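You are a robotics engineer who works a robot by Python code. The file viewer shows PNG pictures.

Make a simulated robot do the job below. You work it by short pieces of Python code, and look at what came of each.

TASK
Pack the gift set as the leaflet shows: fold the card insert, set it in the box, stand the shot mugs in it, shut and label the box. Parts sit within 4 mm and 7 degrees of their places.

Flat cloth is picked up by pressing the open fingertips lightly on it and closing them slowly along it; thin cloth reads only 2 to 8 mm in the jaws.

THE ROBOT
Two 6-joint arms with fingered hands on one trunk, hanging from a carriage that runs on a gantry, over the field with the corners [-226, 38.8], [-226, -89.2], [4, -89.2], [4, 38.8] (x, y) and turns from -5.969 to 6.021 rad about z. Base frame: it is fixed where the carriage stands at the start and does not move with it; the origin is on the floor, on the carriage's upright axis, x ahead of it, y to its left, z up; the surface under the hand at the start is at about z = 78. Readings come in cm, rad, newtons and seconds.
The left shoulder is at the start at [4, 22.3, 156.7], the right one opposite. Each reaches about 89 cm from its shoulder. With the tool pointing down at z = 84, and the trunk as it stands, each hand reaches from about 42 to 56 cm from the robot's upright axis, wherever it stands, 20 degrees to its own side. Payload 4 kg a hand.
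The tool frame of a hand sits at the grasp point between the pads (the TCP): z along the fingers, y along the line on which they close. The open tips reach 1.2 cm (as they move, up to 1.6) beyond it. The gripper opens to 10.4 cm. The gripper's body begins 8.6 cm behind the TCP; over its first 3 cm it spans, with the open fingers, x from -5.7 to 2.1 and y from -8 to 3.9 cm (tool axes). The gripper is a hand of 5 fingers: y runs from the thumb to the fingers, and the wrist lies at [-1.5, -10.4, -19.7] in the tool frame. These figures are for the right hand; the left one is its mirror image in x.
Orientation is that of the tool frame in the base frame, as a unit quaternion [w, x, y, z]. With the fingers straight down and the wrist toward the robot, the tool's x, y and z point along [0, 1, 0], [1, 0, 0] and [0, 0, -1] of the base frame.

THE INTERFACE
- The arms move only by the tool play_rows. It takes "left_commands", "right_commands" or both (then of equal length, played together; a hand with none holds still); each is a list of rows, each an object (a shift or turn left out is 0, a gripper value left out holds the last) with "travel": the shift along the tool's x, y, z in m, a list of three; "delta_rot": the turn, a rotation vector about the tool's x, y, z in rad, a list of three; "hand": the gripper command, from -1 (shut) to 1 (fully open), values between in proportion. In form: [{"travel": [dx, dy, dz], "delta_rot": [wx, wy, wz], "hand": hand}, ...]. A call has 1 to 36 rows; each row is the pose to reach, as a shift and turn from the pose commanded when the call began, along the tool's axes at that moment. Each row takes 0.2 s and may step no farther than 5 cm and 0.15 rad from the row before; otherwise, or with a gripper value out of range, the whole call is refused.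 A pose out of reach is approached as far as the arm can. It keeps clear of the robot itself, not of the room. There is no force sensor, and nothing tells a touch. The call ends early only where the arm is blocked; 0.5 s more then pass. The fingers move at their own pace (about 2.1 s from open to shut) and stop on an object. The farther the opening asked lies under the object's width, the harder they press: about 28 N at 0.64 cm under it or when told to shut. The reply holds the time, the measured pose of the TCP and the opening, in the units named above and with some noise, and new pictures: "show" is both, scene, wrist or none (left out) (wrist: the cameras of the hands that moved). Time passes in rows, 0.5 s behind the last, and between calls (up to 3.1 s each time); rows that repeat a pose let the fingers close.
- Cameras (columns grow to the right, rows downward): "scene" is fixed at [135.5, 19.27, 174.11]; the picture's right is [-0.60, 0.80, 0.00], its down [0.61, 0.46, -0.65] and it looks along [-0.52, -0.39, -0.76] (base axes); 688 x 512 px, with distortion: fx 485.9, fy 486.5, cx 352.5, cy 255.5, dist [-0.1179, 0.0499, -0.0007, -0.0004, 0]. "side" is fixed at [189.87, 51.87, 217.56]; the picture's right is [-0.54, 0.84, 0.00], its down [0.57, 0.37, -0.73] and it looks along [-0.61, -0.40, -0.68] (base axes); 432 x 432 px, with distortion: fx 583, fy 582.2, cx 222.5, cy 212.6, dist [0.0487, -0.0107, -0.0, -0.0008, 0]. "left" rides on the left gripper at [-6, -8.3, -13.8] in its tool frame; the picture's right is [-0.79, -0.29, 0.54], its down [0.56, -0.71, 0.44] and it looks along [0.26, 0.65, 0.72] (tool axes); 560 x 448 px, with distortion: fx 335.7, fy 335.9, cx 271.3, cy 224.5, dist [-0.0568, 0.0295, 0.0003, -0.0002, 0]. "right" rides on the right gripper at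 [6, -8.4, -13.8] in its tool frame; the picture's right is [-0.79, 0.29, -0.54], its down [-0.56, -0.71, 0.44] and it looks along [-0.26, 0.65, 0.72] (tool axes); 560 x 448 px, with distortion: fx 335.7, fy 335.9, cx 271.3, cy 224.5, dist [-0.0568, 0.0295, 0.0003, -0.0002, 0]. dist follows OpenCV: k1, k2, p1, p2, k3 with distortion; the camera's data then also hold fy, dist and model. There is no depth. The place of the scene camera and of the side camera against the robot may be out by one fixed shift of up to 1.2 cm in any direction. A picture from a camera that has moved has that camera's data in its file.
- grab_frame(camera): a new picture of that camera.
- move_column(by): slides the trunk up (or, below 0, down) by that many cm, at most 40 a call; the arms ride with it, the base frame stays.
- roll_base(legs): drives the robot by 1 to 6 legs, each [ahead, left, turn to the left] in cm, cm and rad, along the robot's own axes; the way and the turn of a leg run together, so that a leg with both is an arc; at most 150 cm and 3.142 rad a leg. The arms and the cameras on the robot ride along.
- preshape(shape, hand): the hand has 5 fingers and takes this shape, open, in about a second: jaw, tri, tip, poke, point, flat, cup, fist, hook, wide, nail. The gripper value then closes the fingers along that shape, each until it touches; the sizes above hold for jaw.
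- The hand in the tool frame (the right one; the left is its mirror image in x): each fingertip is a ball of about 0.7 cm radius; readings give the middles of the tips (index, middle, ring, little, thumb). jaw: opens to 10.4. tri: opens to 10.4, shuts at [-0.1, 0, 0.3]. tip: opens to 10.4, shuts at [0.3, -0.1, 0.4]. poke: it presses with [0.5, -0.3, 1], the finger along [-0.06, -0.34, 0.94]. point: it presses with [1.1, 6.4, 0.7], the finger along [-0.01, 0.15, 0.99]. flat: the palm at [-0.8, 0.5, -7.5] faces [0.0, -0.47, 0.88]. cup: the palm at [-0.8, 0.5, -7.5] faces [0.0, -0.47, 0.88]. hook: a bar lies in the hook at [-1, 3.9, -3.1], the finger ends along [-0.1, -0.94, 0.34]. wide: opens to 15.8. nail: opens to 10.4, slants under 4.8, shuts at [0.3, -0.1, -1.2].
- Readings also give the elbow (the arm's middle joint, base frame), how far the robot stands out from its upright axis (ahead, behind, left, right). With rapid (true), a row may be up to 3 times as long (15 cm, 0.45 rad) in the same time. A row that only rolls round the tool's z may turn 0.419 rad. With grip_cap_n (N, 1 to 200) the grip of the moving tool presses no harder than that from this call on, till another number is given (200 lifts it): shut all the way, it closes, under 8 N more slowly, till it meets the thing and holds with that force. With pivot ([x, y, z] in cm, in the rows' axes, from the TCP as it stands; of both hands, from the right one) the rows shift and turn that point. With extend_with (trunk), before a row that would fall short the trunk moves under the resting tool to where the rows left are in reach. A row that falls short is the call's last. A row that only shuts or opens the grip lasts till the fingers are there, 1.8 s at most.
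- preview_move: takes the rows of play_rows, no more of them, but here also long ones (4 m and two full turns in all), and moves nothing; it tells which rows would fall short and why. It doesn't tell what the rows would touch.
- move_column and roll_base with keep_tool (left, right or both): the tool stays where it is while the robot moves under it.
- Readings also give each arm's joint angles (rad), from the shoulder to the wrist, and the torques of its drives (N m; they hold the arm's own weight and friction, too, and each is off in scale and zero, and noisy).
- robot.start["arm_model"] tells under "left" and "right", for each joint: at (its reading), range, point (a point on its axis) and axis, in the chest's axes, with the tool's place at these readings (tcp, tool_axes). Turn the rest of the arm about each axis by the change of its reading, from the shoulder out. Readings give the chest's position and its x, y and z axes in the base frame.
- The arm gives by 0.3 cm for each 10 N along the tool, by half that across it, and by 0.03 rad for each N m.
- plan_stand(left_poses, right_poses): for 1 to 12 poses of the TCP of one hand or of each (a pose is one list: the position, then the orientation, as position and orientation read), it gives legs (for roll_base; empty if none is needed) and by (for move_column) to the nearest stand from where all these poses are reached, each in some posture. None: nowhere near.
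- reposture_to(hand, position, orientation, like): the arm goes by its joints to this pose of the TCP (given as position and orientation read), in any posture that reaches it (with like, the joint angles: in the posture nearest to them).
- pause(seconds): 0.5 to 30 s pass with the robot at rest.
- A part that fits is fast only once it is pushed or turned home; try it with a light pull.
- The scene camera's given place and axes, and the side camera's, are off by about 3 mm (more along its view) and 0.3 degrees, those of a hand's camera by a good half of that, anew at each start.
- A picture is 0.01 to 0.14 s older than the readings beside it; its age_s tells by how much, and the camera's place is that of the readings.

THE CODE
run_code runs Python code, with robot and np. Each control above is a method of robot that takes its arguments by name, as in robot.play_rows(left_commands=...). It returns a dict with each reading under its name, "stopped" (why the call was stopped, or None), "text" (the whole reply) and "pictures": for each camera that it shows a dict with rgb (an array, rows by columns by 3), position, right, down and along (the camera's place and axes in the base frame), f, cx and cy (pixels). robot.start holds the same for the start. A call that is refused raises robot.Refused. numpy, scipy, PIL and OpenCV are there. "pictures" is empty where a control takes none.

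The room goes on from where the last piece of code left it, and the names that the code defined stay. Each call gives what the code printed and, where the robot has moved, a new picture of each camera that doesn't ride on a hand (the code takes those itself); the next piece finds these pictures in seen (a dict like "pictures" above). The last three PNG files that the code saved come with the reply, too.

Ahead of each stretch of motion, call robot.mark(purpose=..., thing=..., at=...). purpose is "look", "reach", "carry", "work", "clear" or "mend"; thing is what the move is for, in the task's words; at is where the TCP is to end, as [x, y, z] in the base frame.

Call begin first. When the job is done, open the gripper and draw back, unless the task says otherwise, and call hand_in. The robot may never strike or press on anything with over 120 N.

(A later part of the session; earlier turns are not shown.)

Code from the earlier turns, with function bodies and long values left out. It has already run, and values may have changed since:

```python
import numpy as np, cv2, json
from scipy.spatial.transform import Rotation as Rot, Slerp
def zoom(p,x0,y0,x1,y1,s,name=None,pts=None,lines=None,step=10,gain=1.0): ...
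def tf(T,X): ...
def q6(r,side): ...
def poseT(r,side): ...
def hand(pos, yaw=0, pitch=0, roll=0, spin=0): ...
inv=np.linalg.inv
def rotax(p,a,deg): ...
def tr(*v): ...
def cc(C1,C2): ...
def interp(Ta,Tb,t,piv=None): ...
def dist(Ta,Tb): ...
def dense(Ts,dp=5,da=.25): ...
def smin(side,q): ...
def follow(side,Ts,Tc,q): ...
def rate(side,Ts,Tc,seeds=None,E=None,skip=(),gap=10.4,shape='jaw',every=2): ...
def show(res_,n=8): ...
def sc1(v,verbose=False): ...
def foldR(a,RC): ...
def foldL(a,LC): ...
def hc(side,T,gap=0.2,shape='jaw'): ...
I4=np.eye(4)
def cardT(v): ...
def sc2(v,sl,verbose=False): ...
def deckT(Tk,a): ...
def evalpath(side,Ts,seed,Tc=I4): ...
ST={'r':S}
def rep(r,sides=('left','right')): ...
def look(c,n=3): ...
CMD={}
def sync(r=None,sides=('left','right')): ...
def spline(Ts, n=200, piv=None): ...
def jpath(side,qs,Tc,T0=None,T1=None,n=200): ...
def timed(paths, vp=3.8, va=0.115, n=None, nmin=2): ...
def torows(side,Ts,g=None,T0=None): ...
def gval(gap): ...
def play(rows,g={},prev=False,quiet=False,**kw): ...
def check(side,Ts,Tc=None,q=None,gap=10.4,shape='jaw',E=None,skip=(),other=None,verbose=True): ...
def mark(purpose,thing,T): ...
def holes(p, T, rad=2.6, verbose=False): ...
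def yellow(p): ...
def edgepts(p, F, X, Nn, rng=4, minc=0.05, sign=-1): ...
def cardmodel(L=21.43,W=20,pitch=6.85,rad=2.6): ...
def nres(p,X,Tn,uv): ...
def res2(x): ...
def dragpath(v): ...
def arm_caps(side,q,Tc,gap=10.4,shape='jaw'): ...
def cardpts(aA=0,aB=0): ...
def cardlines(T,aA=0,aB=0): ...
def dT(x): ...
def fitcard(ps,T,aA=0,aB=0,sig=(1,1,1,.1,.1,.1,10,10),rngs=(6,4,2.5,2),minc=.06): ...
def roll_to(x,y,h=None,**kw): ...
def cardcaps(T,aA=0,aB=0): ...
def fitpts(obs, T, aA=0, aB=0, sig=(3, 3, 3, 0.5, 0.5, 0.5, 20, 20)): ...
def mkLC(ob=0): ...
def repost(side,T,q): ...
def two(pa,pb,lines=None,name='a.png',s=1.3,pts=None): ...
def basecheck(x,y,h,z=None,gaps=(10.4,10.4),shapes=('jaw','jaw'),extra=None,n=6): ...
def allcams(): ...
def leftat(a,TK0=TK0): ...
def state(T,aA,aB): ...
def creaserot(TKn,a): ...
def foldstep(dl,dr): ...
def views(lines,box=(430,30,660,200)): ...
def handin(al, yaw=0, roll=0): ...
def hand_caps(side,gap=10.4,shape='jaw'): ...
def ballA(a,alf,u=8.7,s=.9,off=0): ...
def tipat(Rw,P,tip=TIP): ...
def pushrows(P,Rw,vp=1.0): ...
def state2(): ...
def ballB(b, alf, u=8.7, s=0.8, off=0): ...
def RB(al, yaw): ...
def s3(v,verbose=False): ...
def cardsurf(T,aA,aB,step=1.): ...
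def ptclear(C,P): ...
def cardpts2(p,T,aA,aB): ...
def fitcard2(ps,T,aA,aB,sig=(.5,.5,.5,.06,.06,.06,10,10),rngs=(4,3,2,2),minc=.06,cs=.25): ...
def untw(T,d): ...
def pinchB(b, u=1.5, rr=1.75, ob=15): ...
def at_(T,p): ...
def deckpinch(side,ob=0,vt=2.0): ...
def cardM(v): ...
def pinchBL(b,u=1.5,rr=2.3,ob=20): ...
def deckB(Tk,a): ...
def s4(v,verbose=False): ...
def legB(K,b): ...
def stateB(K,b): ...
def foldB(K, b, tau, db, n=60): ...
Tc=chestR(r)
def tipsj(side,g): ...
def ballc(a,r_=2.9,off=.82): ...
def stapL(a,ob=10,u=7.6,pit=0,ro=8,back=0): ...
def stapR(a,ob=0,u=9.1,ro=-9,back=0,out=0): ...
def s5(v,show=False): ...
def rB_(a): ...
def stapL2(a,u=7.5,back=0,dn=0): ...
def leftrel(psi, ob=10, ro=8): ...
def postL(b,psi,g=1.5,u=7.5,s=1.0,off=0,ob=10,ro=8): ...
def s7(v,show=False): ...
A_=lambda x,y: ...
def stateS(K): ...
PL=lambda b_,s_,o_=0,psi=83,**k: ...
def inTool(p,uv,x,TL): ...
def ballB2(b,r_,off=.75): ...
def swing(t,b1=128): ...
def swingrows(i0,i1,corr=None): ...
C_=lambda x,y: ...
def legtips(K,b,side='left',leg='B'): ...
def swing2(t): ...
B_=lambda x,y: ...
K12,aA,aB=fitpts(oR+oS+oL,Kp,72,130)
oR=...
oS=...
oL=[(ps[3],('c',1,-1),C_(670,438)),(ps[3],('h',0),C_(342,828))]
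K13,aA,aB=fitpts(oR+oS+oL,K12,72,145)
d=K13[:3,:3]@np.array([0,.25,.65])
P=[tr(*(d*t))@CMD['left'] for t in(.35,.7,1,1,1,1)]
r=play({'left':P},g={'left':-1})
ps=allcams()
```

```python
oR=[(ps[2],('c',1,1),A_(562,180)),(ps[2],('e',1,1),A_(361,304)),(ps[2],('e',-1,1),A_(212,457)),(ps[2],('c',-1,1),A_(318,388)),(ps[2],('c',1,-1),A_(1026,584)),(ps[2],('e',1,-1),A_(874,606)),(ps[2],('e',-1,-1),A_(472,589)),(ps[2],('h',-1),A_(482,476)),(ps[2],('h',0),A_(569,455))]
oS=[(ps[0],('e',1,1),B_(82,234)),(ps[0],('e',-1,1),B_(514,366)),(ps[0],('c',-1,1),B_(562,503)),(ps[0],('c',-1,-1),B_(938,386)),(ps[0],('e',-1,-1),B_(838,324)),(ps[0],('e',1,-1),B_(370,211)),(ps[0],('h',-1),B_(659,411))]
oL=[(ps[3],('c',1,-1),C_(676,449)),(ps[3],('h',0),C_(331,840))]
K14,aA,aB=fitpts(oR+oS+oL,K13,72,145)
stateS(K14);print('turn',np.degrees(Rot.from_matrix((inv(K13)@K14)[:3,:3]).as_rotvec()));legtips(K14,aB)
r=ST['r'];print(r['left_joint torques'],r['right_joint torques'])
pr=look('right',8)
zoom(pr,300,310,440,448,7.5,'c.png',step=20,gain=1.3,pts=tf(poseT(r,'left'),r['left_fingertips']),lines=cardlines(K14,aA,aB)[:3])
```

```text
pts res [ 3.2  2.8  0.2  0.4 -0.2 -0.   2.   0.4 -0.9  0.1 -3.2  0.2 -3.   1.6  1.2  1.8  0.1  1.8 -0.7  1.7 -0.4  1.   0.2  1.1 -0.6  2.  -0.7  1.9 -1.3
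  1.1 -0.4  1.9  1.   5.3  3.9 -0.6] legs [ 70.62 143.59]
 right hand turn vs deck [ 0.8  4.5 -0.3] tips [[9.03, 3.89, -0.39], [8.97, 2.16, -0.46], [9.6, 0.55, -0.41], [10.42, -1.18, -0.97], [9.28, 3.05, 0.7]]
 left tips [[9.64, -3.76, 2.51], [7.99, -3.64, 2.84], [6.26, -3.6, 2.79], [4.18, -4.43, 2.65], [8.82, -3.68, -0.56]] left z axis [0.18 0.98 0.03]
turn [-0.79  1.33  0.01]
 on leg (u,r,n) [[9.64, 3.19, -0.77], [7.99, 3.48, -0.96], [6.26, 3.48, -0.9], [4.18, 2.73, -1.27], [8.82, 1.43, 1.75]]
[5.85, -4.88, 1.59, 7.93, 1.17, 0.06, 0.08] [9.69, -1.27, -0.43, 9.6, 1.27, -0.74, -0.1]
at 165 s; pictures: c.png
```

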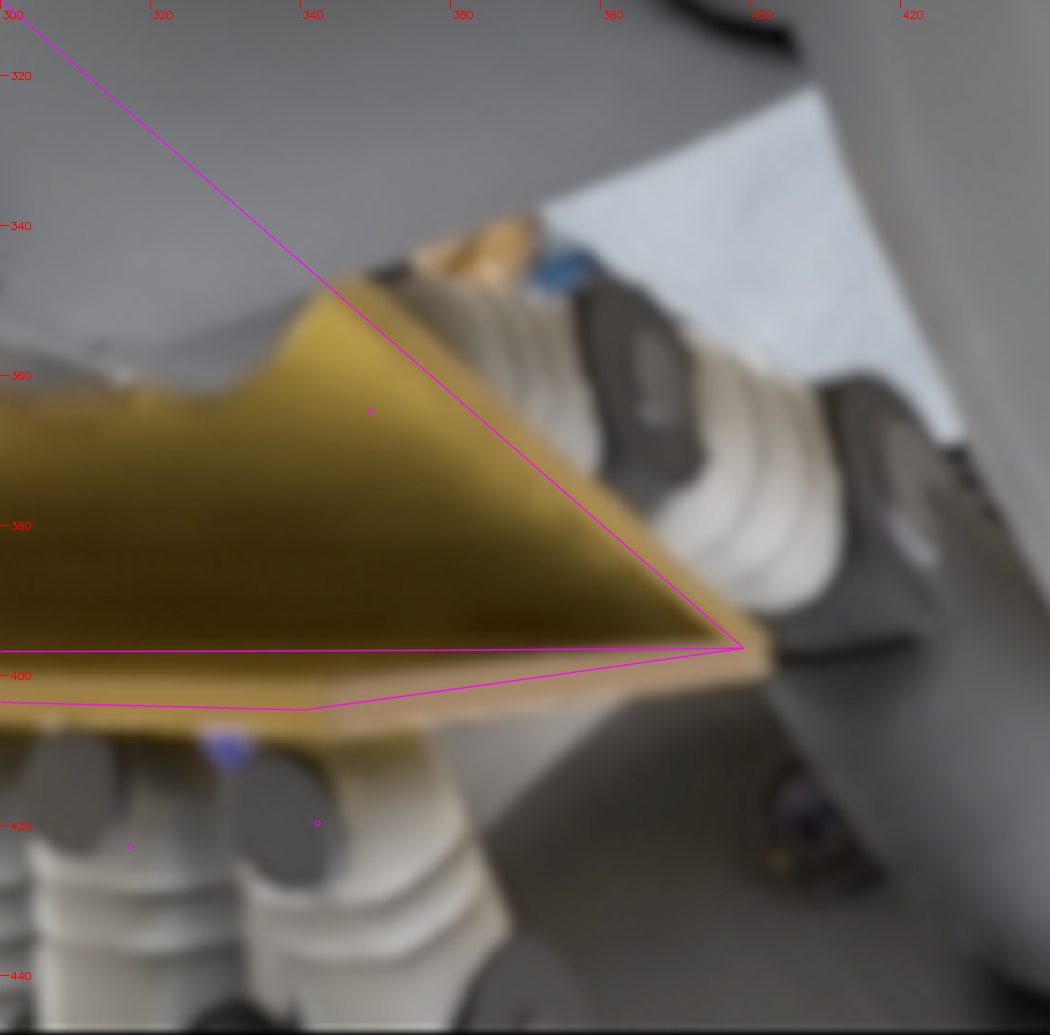

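```python
T1=CMD['left']
mark('work','card insert',T1)
r=play({'left':[T1]*5},g={'left':[gval(2.7),gval(2.7),-1,-1,-1]},grip_cap_n=200)
print(r['left_fingertips'],r['right_fingertips'])
pr=look('right',4)
zoom(pr,20,180,440,448,2.7,'c.png',step=20,lines=cardlines(K14,aA,aB))
```

```text
t 167.1 stopped None base [3.76, -2.85, -0.148] chest [3.74, -2.95, 151.65]
left [47.62, -12.29, 114.41] [0.537, 0.715, 0.149, 0.422] gap 2.09 q [-0.19 -0.16  1.67  2.09 -1.03 -2.58]
left meas-cmd [-0.12 -0.07  0.2 ] [-0.11  0.06 -0.21]
[[-0.76, 1.89, 0.41], [0.99, 2.11, 0.39], [2.82, 1.99, 0.08], [4.67, 1.61, -1.18], [-0.03, -1.09, 0.24]] [[0.67, 0.89, 0.29], [-1.05, 0.67, 0.33], [-2.61, 0.3, -0.3], [-4.4, 0.49, -1.17], [0.03, -0.34, 0.12]]
at 168 s; pictures: scene, side, c.png
```

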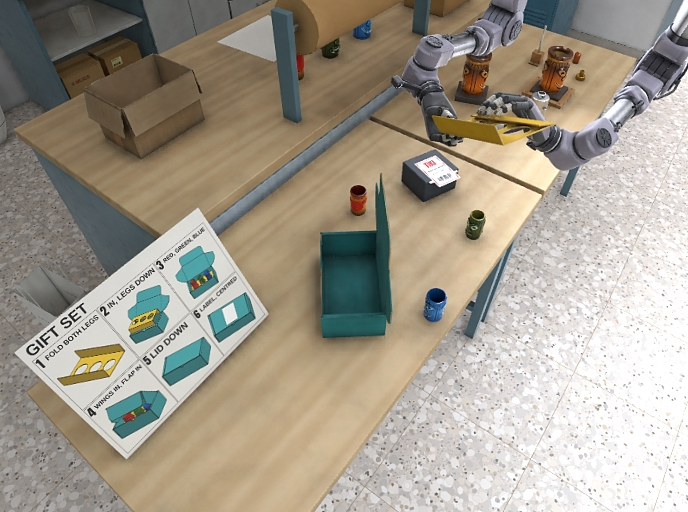

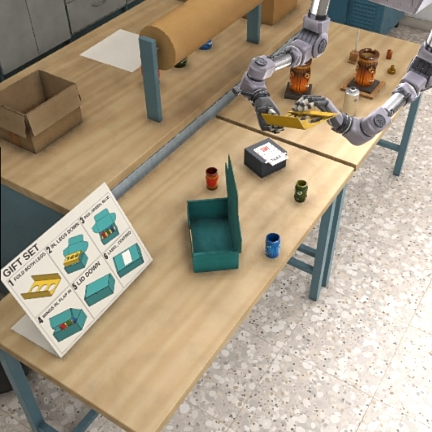

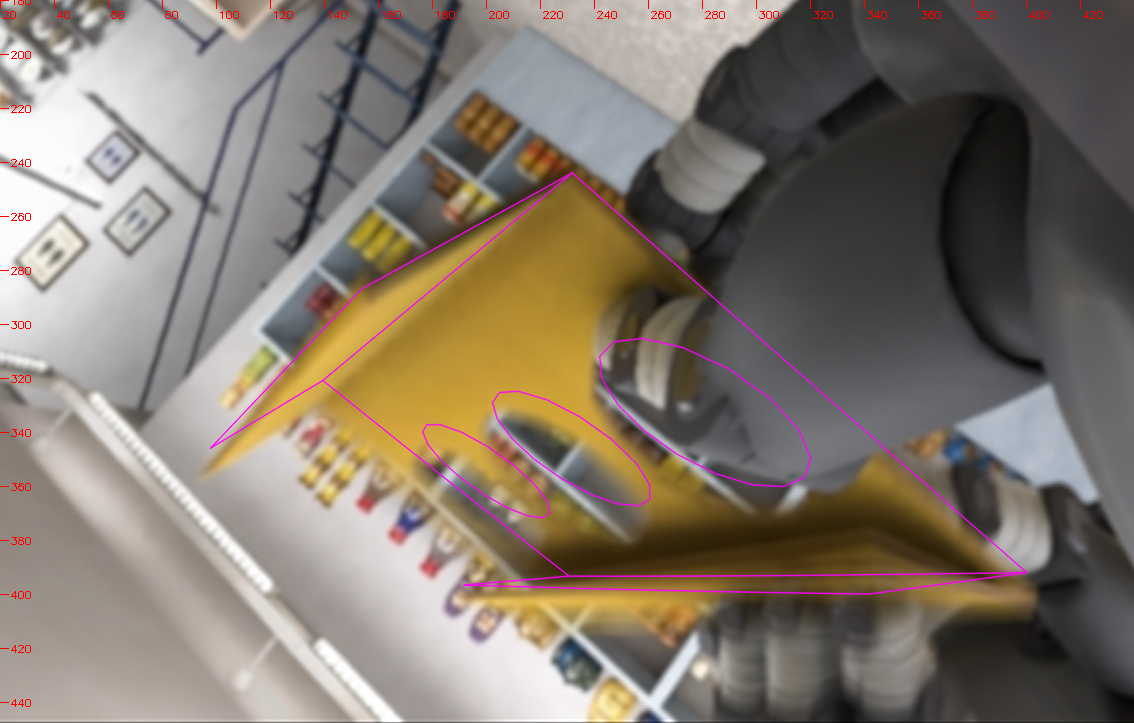

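```python
r=robot.pause(seconds=.5);ST['r']=r
print(r['time'],r['left_finger_gap'],r['left_fingertips'],r['right_fingertips'])
ps=allcams()
zoom(ps[3],60,100,440,448,2.8,'a.png',step=20,gain=1.3)
zoom(ps[2],20,180,440,448,2.7,'c.png',step=20)
zoom(ps[0],420,80,580,200,7,'b.png',step=10)
```

```text
168.9 1.18 [[-0.73, 1.3, 0.3], [0.93, 1.47, 0.22], [2.65, 1.44, -0.06], [4.69, 1.33, -1.22], [-0.06, -0.29, -0.03]] [[0.6, 0.88, 0.34], [-0.98, 0.64, 0.15], [-2.66, 0.23, -0.3], [-4.4, 0.49, -1.17], [0.03, -0.34, 0.12]]
at 169 s; pictures: scene, side, a.png, c.png, b.png
```

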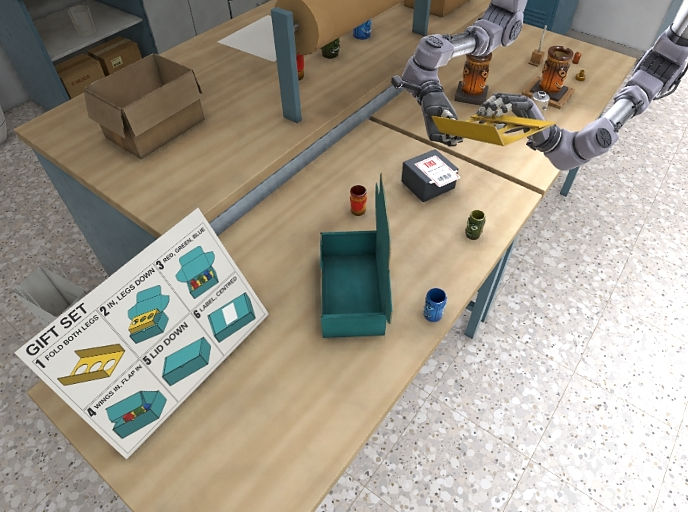

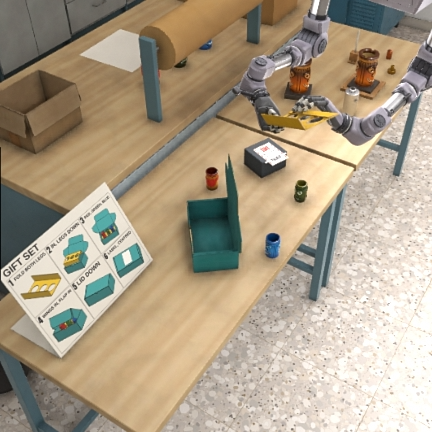

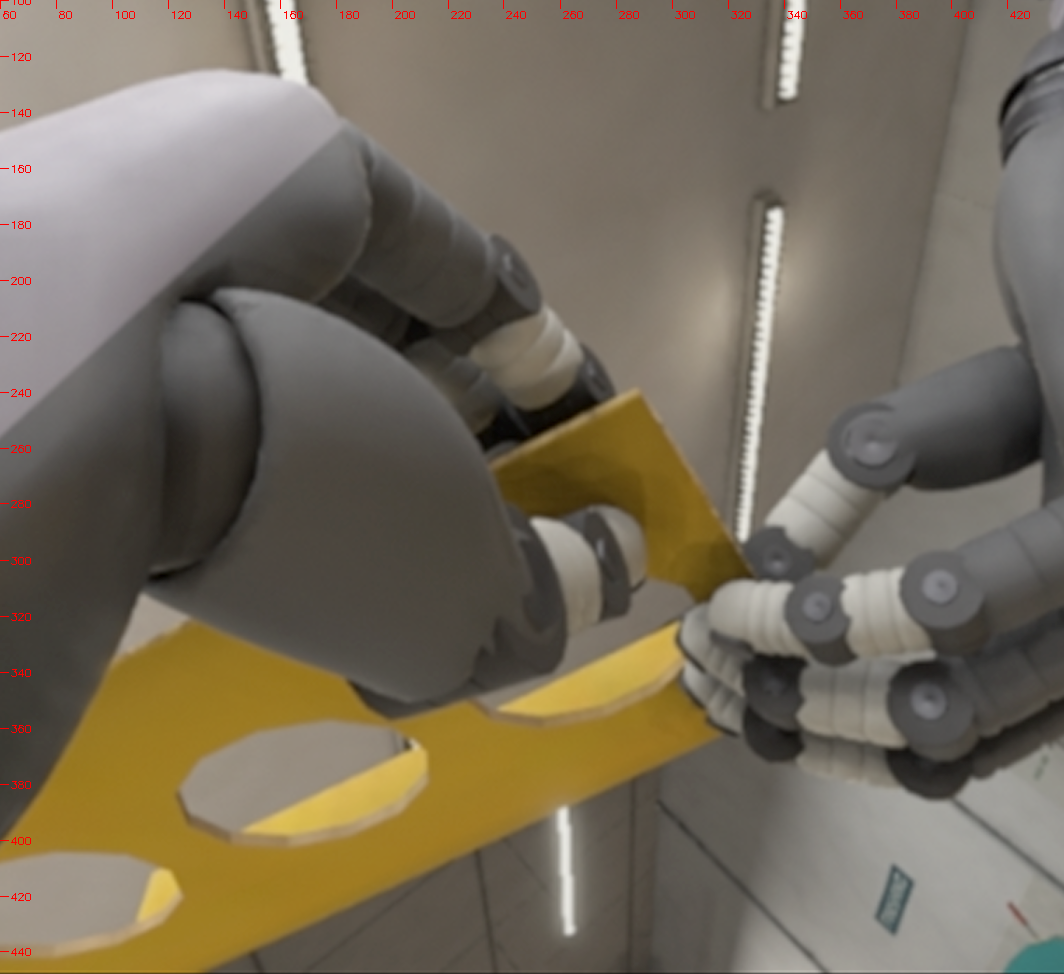

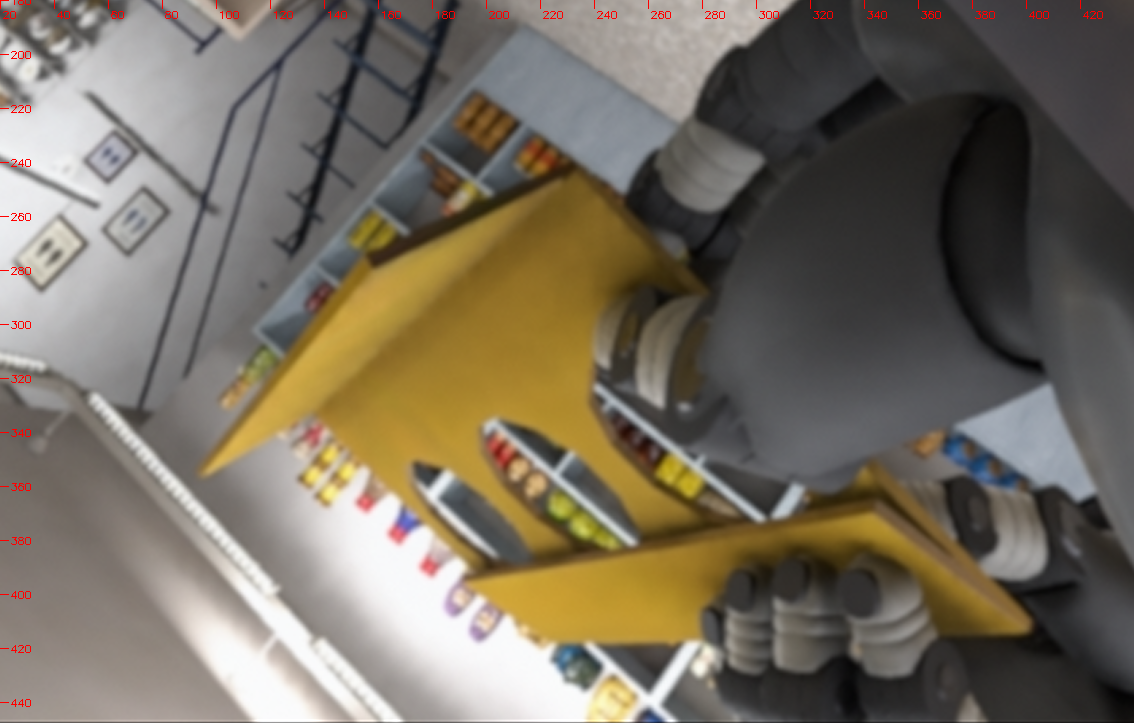

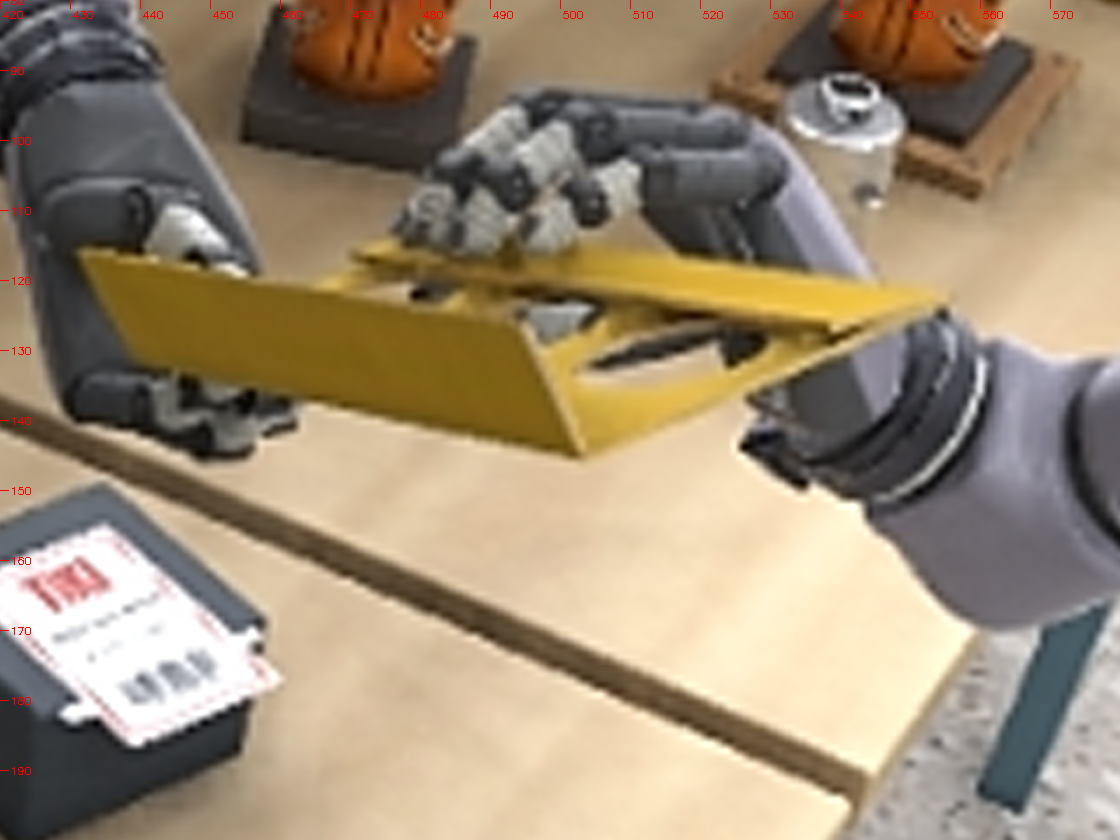

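```python
oR=[(ps[2],('c',1,1),A_(573,168)),(ps[2],('e',1,1),A_(370,260)),(ps[2],('e',-1,1),A_(198,474)),(ps[2],('c',-1,1),A_(312,414)),(ps[2],('c',1,-1),A_(1030,628)),(ps[2],('e',1,-1),A_(878,506)),(ps[2],('e',-1,-1),A_(466,578)),(ps[2],('c',-1,-1),A_(540,642))]
oS=[(ps[0],('e',1,1),B_(78,249)),(ps[0],('c',1,1),B_(140,366)),(ps[0],('e',-1,1),B_(522,322)),(ps[0],('c',-1,1),B_(585,457)),(ps[0],('c',-1,-1),B_(948,295)),(ps[0],('e',-1,-1),B_(830,328)),(ps[0],('e',1,-1),B_(352,256))]
oL=[(ps[3],('c',1,-1),C_(639,391)),(ps[3],('h',0),C_(304,782))]
K15,aA,aB=fitpts(oR+oS+oL,K14,72,170)
stateS(K15);print('turn',np.degrees(Rot.from_matrix((inv(K14)@K15)[:3,:3]).as_rotvec()));legtips(K15,aB)
D=inv(K15)@poseT(ST['r'],'left');print('left vs neutral',np.degrees(Rot.from_matrix(D[:3,:3]@leftrel(0,10,0).T).as_rotvec()))
```

```text
pts res [ 4.7  3.3  0.1  0.4 -0.3  0.2  1.9  0.8 -0.6  0.2 -2.1 -0.4 -1.5  0.7  4.2  0.5 -0.8  1.6 -0.   0.2 -1.1  2.   0.1  1.1 -0.4  1.7 -1.1  1.6 -1.
  1.1  0.2  0.6  0.9 -1. ] legs [ 70.24 172.39]
 right hand turn vs deck [ 6.8  1.5 -1.2] tips [[8.96, 3.94, -0.34], [9.12, 2.35, -0.55], [9.53, 0.61, -0.62], [10.35, -1.01, -1.37], [9.19, 3.05, 0.67]]
 left tips [[9.55, -3.54, 1.17], [7.9, -3.32, 1.37], [6.16, -3.25, 1.35], [3.93, -3.96, 1.14], [8.82, -3.5, -0.43]] left z axis [0.2  0.97 0.14]
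turn [-6.2   3.27  1.27]
 on leg (u,r,n) [[9.55, 2.46, -0.85], [7.9, 2.71, -1.02], [6.16, 2.78, -1.0], [3.93, 2.05, -0.88], [8.82, 2.29, 0.74]]
left vs neutral [ 8.3   0.15 -1.45]
at 169 s; pictures: none, as the robot has not moved
```

```python
G15=inv(K15)@CMD['right'];tt_=tipsj('right',2.4)[3]
Rr=(hand([0,0,0],yaw=180,pitch=90,spin=180)@rotax([0,0,0],[0,0,1],-6))[:3,:3]
k0=tr(0,0,-.3)@G15;k1=tr(2.2,0,-.3)@G15
k2=tipat(Rr,[13.0,4.5,1.9],tt_);k3=tipat(Rr,[13.0,7.5,2.1],tt_);k4=tipat(Rr,[12.2,9.0,2.2],tt_)
path=spline([K15@k for k in(k0,k1,k2,k3,k4)],100)
R_=[K15@tr(0,0,-.1)@G15,K15@tr(0,0,-.25)@G15,K15@k0]+timed({'right':path},vp=2)['right']
Qr=check('right',R_,gap=2.4,other=arm_caps('left',q6(ST['r'],'left'),Tc,1))
print([ptclear(hc('right',T,2.4),cardsurf(K15,72,172))[0] for T in R_])
mark('reach','card insert',R_[-1])
r=play({'right':R_},g={'right':[gval(1.2),gval(2.4)]+[gval(2.4)]*(len(R_)-2)})
print(r['left_fingertips'],r['right_fingertips'])
ps=allcams()
zoom(ps[3],20,100,440,448,2.7,'a.png',step=20,gain=1.3,lines=cardlines(K15,72,172))
zoom(ps[2],100,180,520,448,2.7,'c.png',step=20,lines=cardlines(K15,72,172))
zoom(ps[0],420,80,580,200,7,'b.png',step=10,lines=cardlines(K15,72,172))
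```

```text
right n 11 ikerr 0.01 margin 0.42 smin 7.1 maxstep 0.07 clear (9.0, 'f0', 'flap', 10) other (1.4, 'f3', 'th', 0) qend [ 0.25  0.15  1.37  1.51 -1.27  1.7 ]
[0.6, 0.7, 0.7, 0.8, 0.7, 1.3, 1.9, 1.7, 1.6, 1.7, 1.8]
t 171.6 stopped None base [3.76, -2.85, -0.148] chest [3.74, -2.95, 151.65]
right [57.55, -21.09, 111.62] [0.826, -0.506, 0.135, -0.207] gap 2.46 q [ 0.26  0.15  1.36  1.51 -1.27  1.7 ]
right meas-cmd [ 0.11 -0.12 -0.03] [ 0.12 -0.05  0.06]
[[-0.73, 1.3, 0.3], [1.02, 1.32, 0.39], [2.73, 1.04, -0.19], [4.53, 1.06, -1.18], [0.06, -0.2, 0.15]] [[0.71, 1.91, 0.38], [-0.97, 1.9, 0.4], [-2.86, 1.82, -0.02], [-4.68, 2.0, -1.21], [-0.01, -2.03, 0.26]]
at 172 s; pictures: scene, side, a.png, c.png, b.png
```

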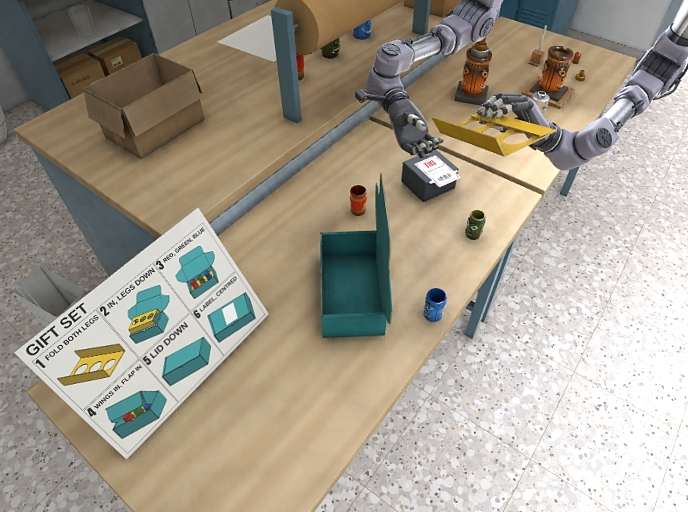

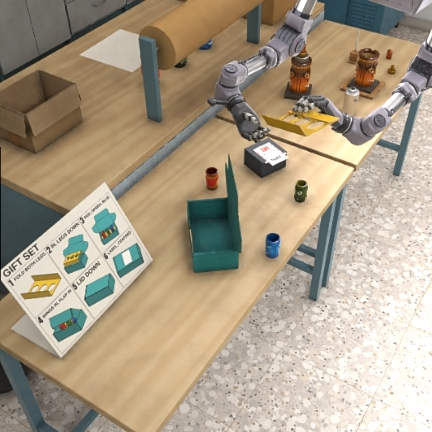

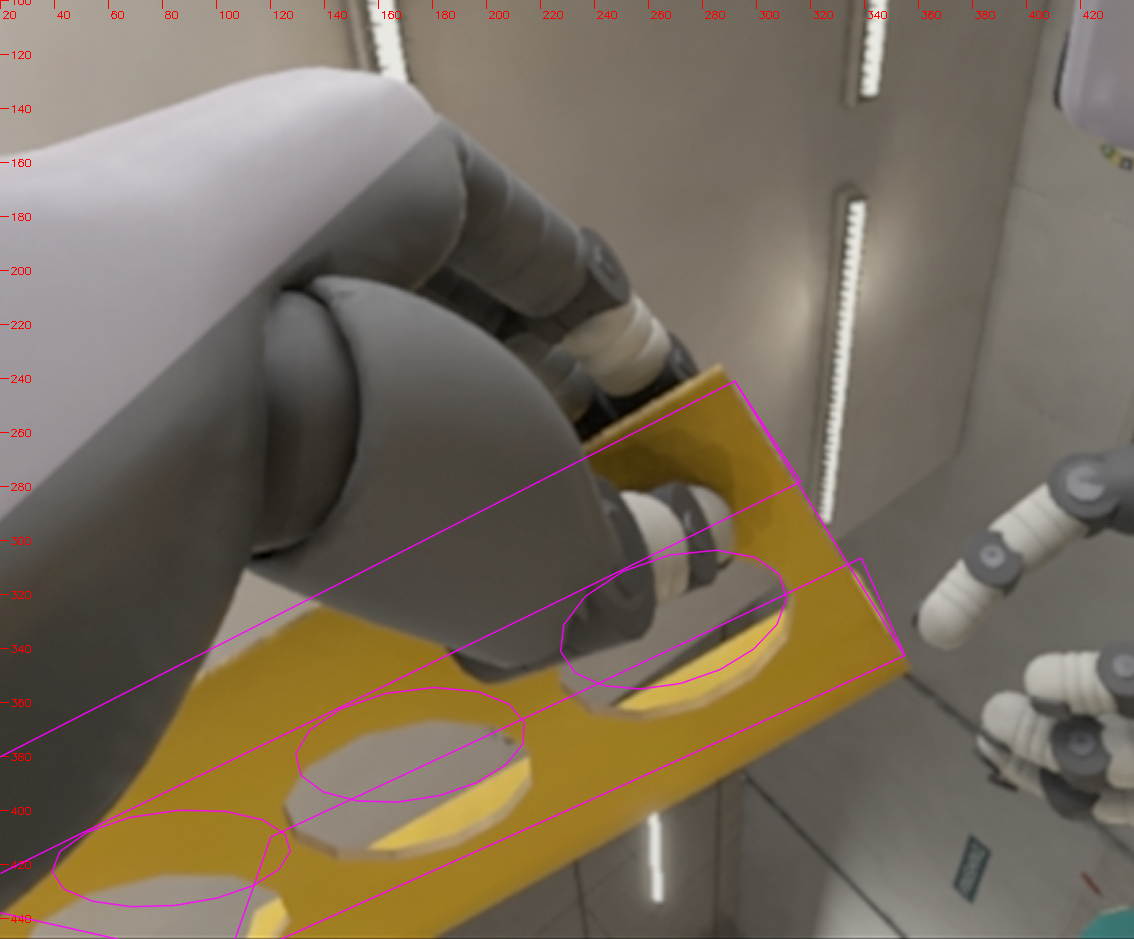

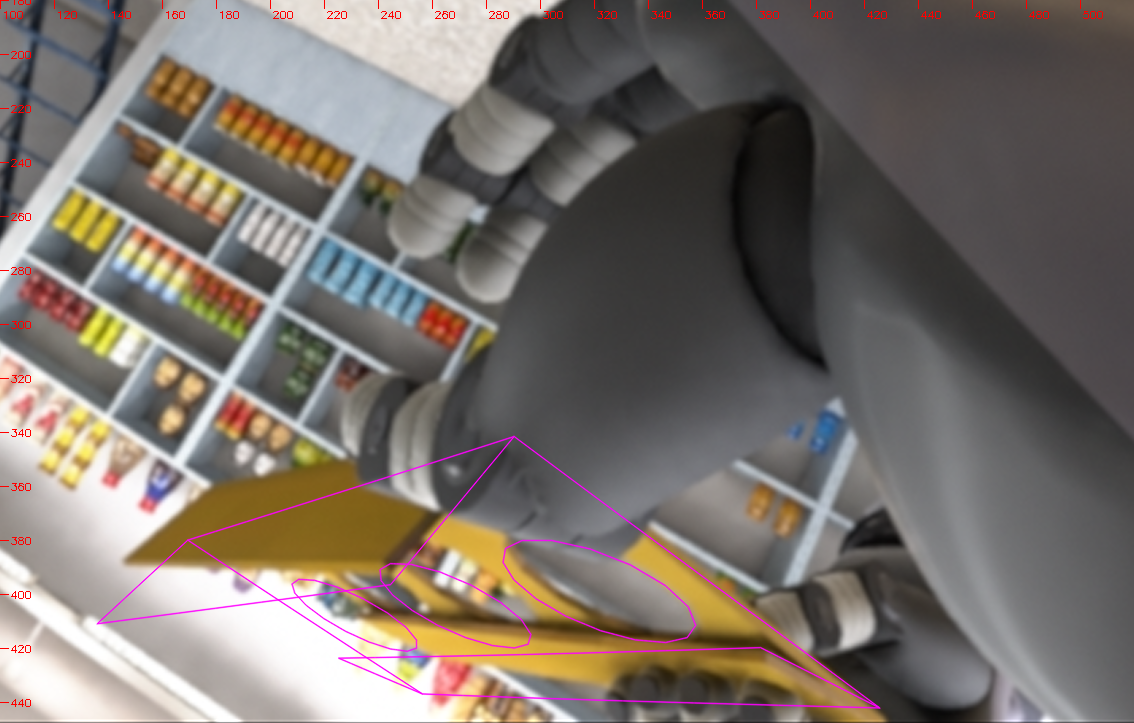

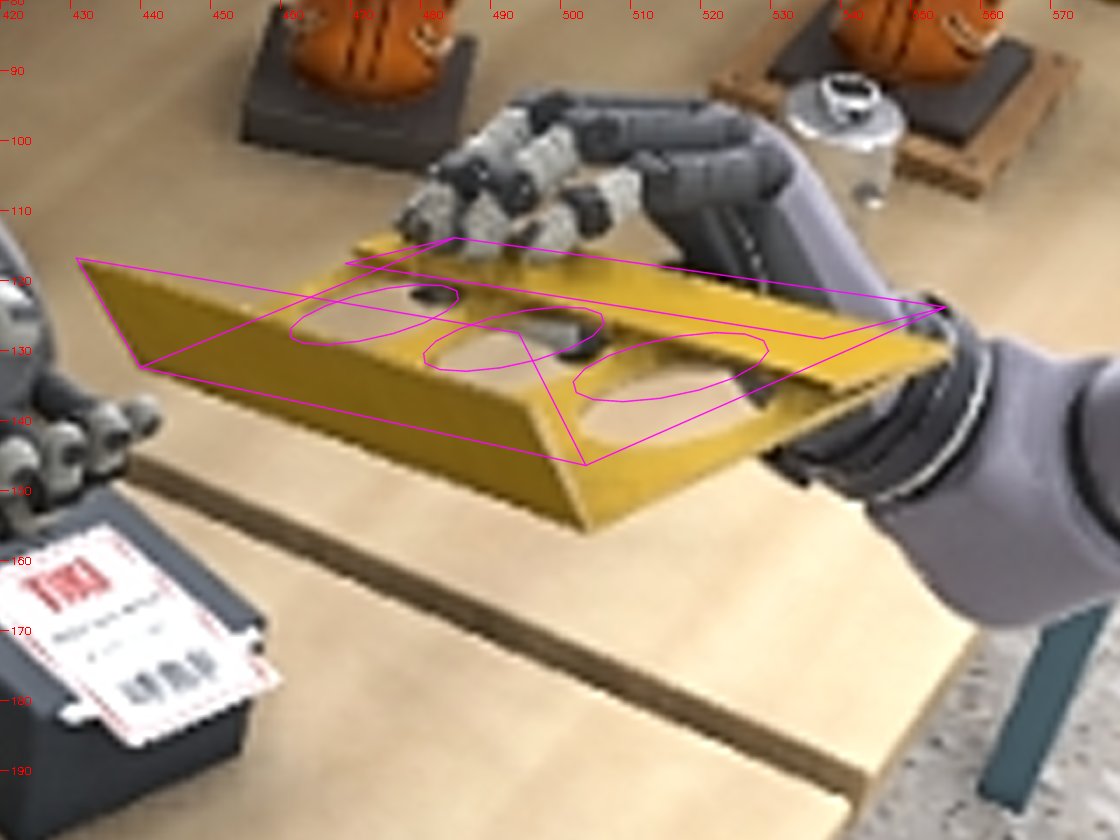

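```python
A_=lambda x,y:np.array([100+x/2.7,180+y/2.7]);C_=lambda x,y:np.array([20+x/2.7,100+y/2.7])
oR=[(ps[2],('e',1,1),A_(388,571)),(ps[2],('e',-1,1),A_(123,563)),(ps[2],('c',-1,1),A_(212,484)),(ps[2],('c',1,-1),A_(886,718)),(ps[2],('e',1,-1),A_(765,645)),(ps[2],('e',-1,-1),A_(358,615))]
oS=[(ps[0],('e',1,1),B_(78,260)),(ps[0],('c',1,1),B_(142,367)),(ps[0],('e',-1,1),B_(530,402)),(ps[0],('c',-1,1),B_(592,532)),(ps[0],('c',-1,-1),B_(952,350)),(ps[0],('e',-1,-1),B_(835,387)),(ps[0],('e',1,-1),B_(352,248))]
oL=[(ps[3],('c',1,-1),C_(721,367)),(ps[3],('c',1,1),C_(908,667)),(ps[3],('h',0),C_(408,790))]
K16,aA,aB=fitpts(oR+oS+oL,K15,72,172)
stateS(K16);print('turn',np.degrees(Rot.from_matrix((inv(K15)@K16)[:3,:3]).as_rotvec()));legtips(K16,aB)
def stapR2(a,r_,g=2.4,u=9.0,back=0,ro=-6):
    v,n_=ballc(a,r_,.8)
    return tipat((hand([0,0,0],yaw=180,pitch=90,spin=180)@rotax([0,0,0],[0,0,1],ro))[:3,:3],[u,v+back,n_],tipsj('right',g)[3])
rA_=lambda a:3.3-.72*np.radians(a-72)
seq=[stapR2(72,3.2,u=10.9,back=1.35),stapR2(72,3.25,u=9.5,back=1.0),stapR2(72,3.3,back=.3)]+[stapR2(a,rA_(a)) for a in(78,90,102,114)]
P=[K16@T for T in seq];check('right',P,gap=2.4,other=arm_caps('left',q6(ST['r'],'left'),Tc,1))
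for T in seq:print(np.round(tf(T,tipsj('right',2.4)),1).tolist())
print(dist(CMD['right'],P[0]),[ptclear(hc('right',T,2.4),cardsurf(I4,72,172)) for T in seq[:3]])
```

```text
pts res [ 0.9 -0.9  0.3  1.5  1.1  4.3 -1.7  0.3 -0.4  0.8 -0.3 -0.5  0.5  1.2  0.7  0.5 -0.2  1.6  0.5  0.3  0.2  1.7 -0.5  2.4  0.1  2.3  0.2  0.9 -0.4
 -3.4  1.2 -2.5] legs [ 70.13 173.78]
 right hand turn vs deck [-1.3  4.5  0.8] tips [[11.96, 10.56, -1.35], [11.94, 8.89, -1.57], [12.37, 7.01, -1.78], [13.55, 5.25, -2.29], [12.39, 9.32, 2.43]]
 left tips [[9.64, -3.52, 1.22], [7.95, -3.12, 1.45], [6.15, -3.32, 1.27], [4.19, -3.96, 1.33], [8.72, -3.26, -0.19]] left z axis [0.2  0.97 0.16]
turn [-1.77 -4.43 -0.64]
 on leg (u,r,n) [[9.64, 2.47, -0.96], [7.95, 2.89, -1.14], [6.15, 2.67, -0.99], [4.19, 2.04, -1.12], [8.72, 2.57, 0.47]]
right n 7 ikerr 0.01 margin 0.46 smin 7.8 maxstep 0.04 clear (9.1, 'f0', 'flap', 0) other (2.8, 'f3', 'th', 6) qend [ 0.16  0.06  1.63  1.3  -1.32  1.92]
[[10.8, 10.1, -1.0], [10.8, 8.4, -1.2], [11.2, 6.7, -1.4], [10.9, 9.0, 2.8]]
[[9.4, 9.7, -1.0], [9.4, 8.1, -1.2], [9.8, 6.3, -1.4], [9.5, 8.6, 2.8]]
[[8.9, 9.1, -0.9], [8.9, 7.4, -1.1], [9.3, 5.7, -1.3], [9.0, 8.0, 2.9]]
[[8.9, 8.4, -0.8], [8.9, 6.7, -1.0], [9.3, 5.0, -1.3], [9.0, 7.3, 3.0]]
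[[8.9, 7.8, -0.7], [8.9, 6.1, -0.9], [9.3, 4.4, -1.2], [9.0, 6.7, 3.1]]
[[8.9, 7.2, -0.8], [8.9, 5.5, -1.0], [9.3, 3.7, -1.2], [9.0, 6.0, 3.0]]
[[8.9, 6.6, -0.9], [8.9, 4.9, -1.1], [9.3, 3.2, -1.4], [9.0, 5.5, 2.9]]
(np.float64(1.3437926607939403), 0.08397410748755693) [(0.9, 'f2'), (0.6, 'f2'), (-0.0, 'th')]
at 172 s; pictures: none, as the robot has not moved
```

```python
kw=dict(g=2.8,ro=-3)
seq=[stapR2(72,3.2,u=10.9,back=1.5,**kw),stapR2(72,3.25,u=9.5,back=1.15,**kw),stapR2(72,3.3,back=.5,**kw)]+[stapR2(a,rA_(a),**kw) for a in(76,88,100,112)]
P=[K16@T for T in seq];P=[interp(CMD['right'],P[0],.5)]+P
mark('work','card insert',P[-1])
r=play({'right':P},g={'right':gval(2.8)})
print(r['left_fingertips'],r['right_fingertips'])
ps=allcams();Kp=K16;ap=112
zoom(ps[3],20,100,440,448,2.7,'a.png',step=20,gain=1.3,lines=cardlines(Kp,ap,173))
zoom(ps[2],100,180,520,448,2.7,'c.png',step=20,lines=cardlines(Kp,ap,173))
zoom(ps[0],420,80,580,200,7,'b.png',step=10,lines=cardlines(Kp,ap,173))
```

```text
t 173.7 stopped None base [3.76, -2.85, -0.148] chest [3.74, -2.95, 151.65]
right [55.4, -17.05, 113.62] [0.813, -0.532, 0.168, -0.168] gap 2.68 q [ 0.18  0.07  1.59  1.32 -1.34  1.95]
right meas-cmd [-0.08 -0.13 -0.02] [ 0.07  0.18 -0.02]
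[[-0.73, 1.3, 0.3], [1.08, 1.18, 0.23], [2.73, 1.04, -0.19], [4.53, 1.06, -1.18], [0.03, -0.28, 0.12]] [[0.68, 2.03, 0.41], [-1.01, 2.11, 0.39], [-2.78, 2.1, 0.01], [-4.81, 2.16, -1.21], [0.23, -2.23, 0.31]]
at 174 s; pictures: scene, side, a.png, c.png, b.png
```

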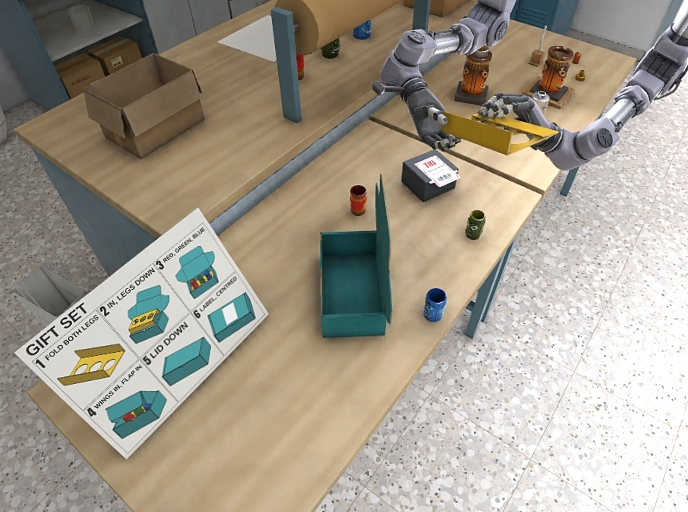

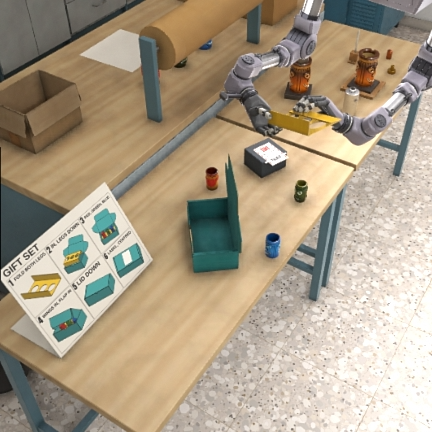

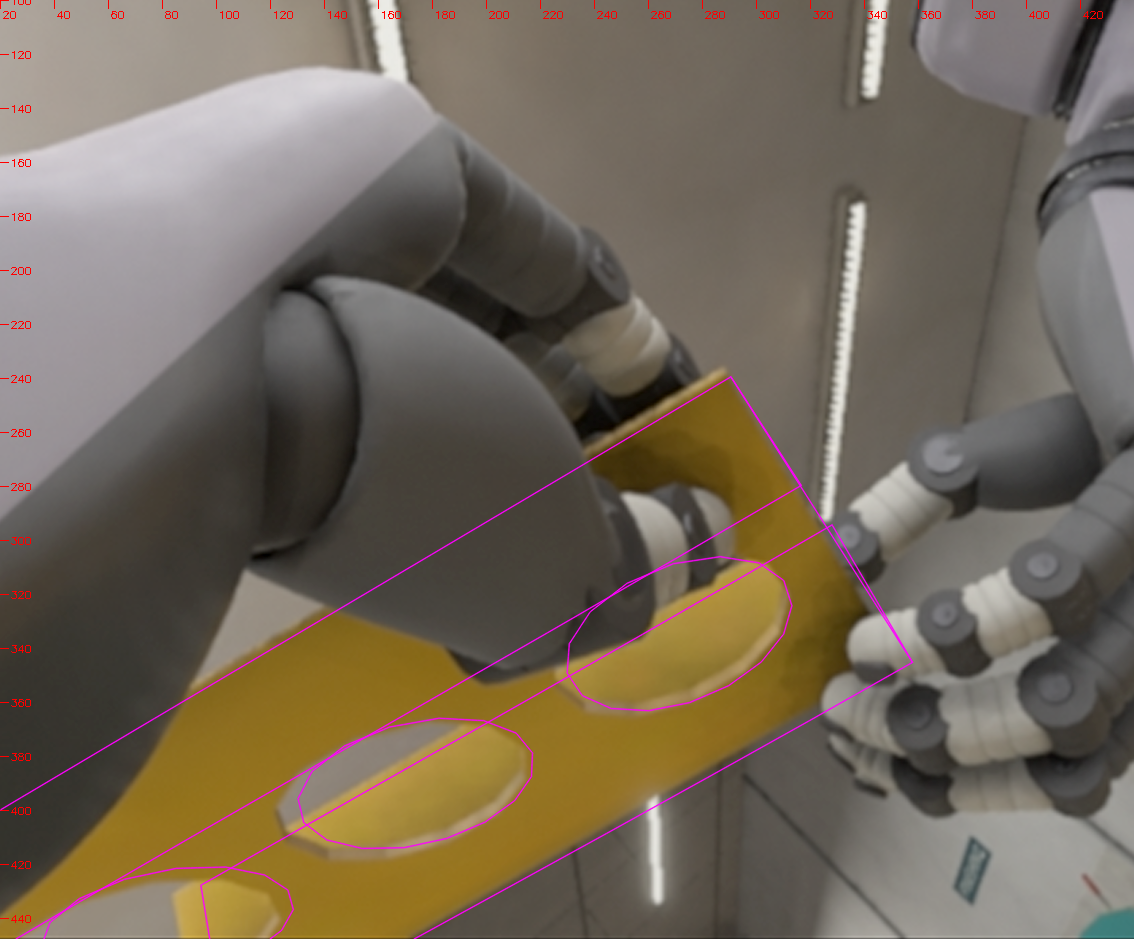

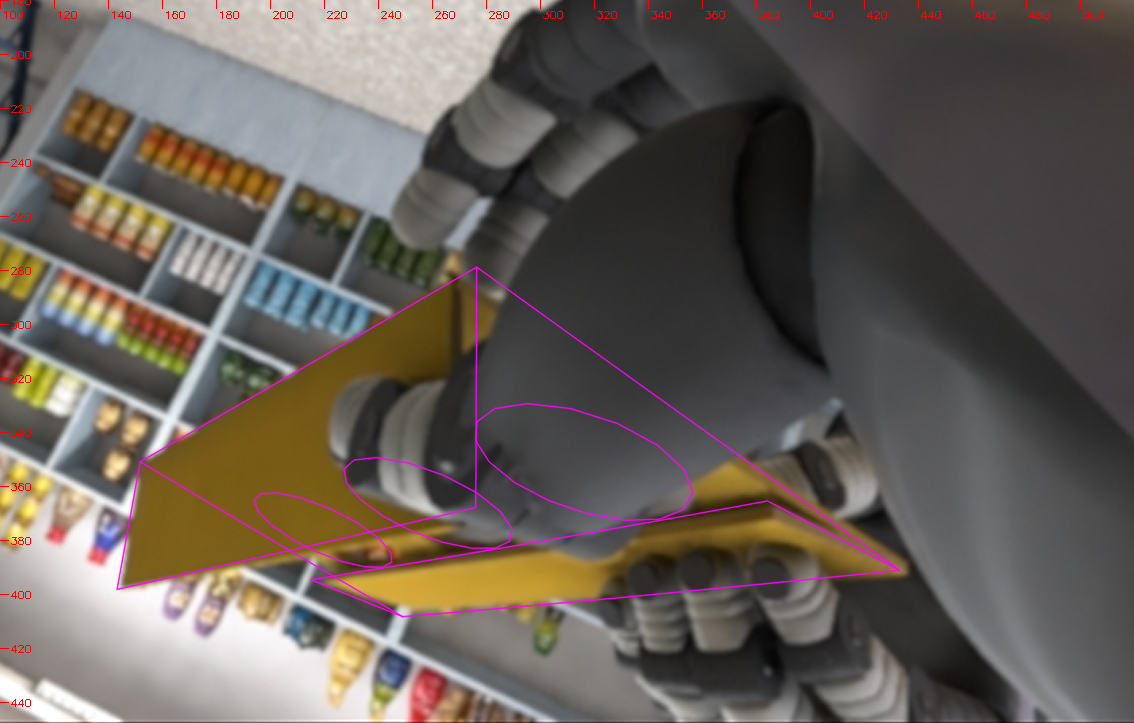

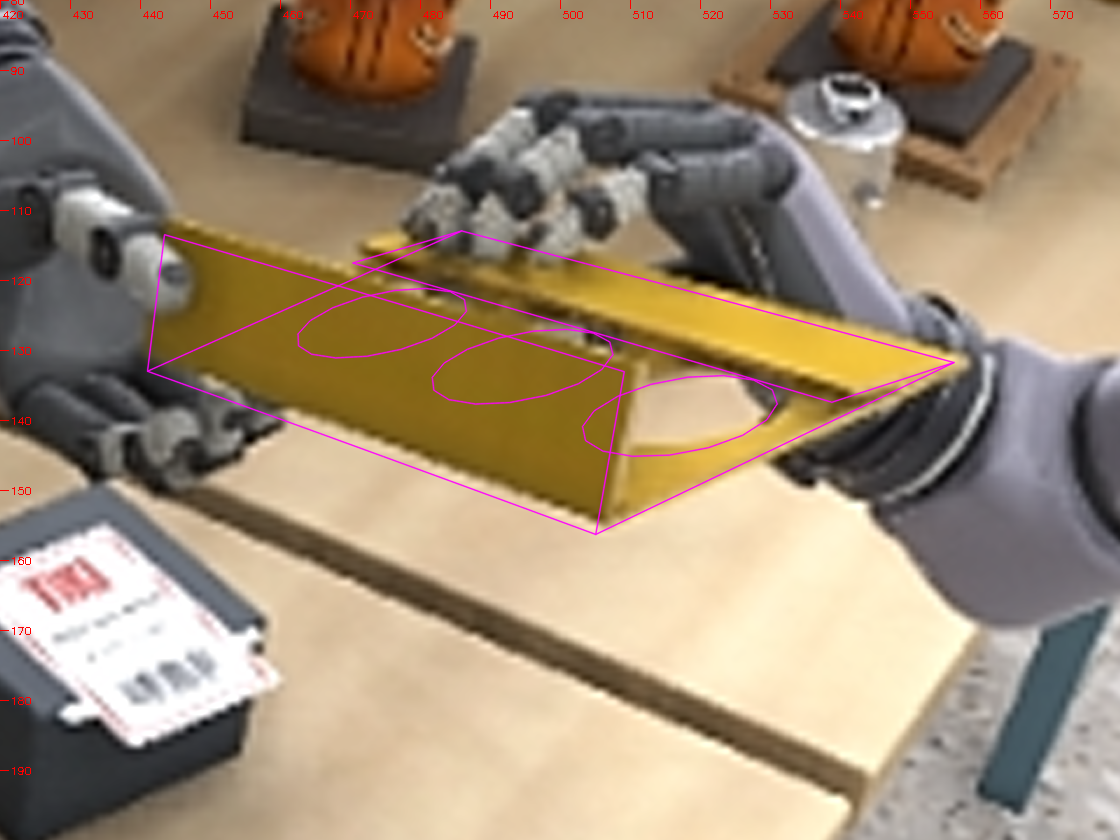

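```python
seq=[stapR2(a,rA_(a)+.05,**kw) for a in(121,130,138,145)]
P=[K16@T for T in seq];print(np.round(tf(seq[-1],tipsj('right',2.8)),1).tolist())
P+=[P[-1],K16@tr(0,-.35,0)@seq[-1],K16@tr(0,-.35,0)@seq[-1]]
mark('work','card insert',P[-1])
r=play({'right':P},g={'right':[gval(2.8)]*5+[gval(2.8),-1]},grip_cap_n=200)
print(r['left_fingertips'],r['right_fingertips'])
ps=allcams();Kp=K16;ap=172
zoom(ps[3],20,100,440,448,2.7,'a.png',step=20,gain=1.3,lines=cardlines(Kp,ap,173))
zoom(ps[2],100,180,520,448,2.7,'c.png',step=20,lines=cardlines(Kp,ap,173))
zoom(ps[0],420,80,580,200,7,'b.png',step=10,lines=cardlines(Kp,ap,173))
```

```text
[[8.9, 5.3, -2.2], [8.9, 3.6, -2.3], [9.3, 1.8, -2.5], [9.0, 4.3, 2.1]]
t 176.5 stopped None base [3.76, -2.85, -0.148] chest [3.74, -2.95, 151.65]
right [54.15, -16.02, 113.02] [0.813, -0.532, 0.166, -0.167] gap 1.2 q [ 0.14  0.05  1.63  1.31 -1.34  1.94]
right meas-cmd [ 0.03 -0.12 -0.07] [0.06 0.05 0.19]
[[-0.73, 1.3, 0.3], [1.08, 1.18, 0.23], [2.73, 1.04, -0.19], [4.53, 1.06, -1.18], [0.03, -0.28, 0.12]] [[0.61, 0.91, 0.38], [-1.05, 0.56, 0.43], [-2.6, 0.47, 0.12], [-4.35, 0.49, -1.21], [0.19, -2.56, 0.36]]
at 177 s; pictures: scene, side, a.png, c.png, b.png
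```

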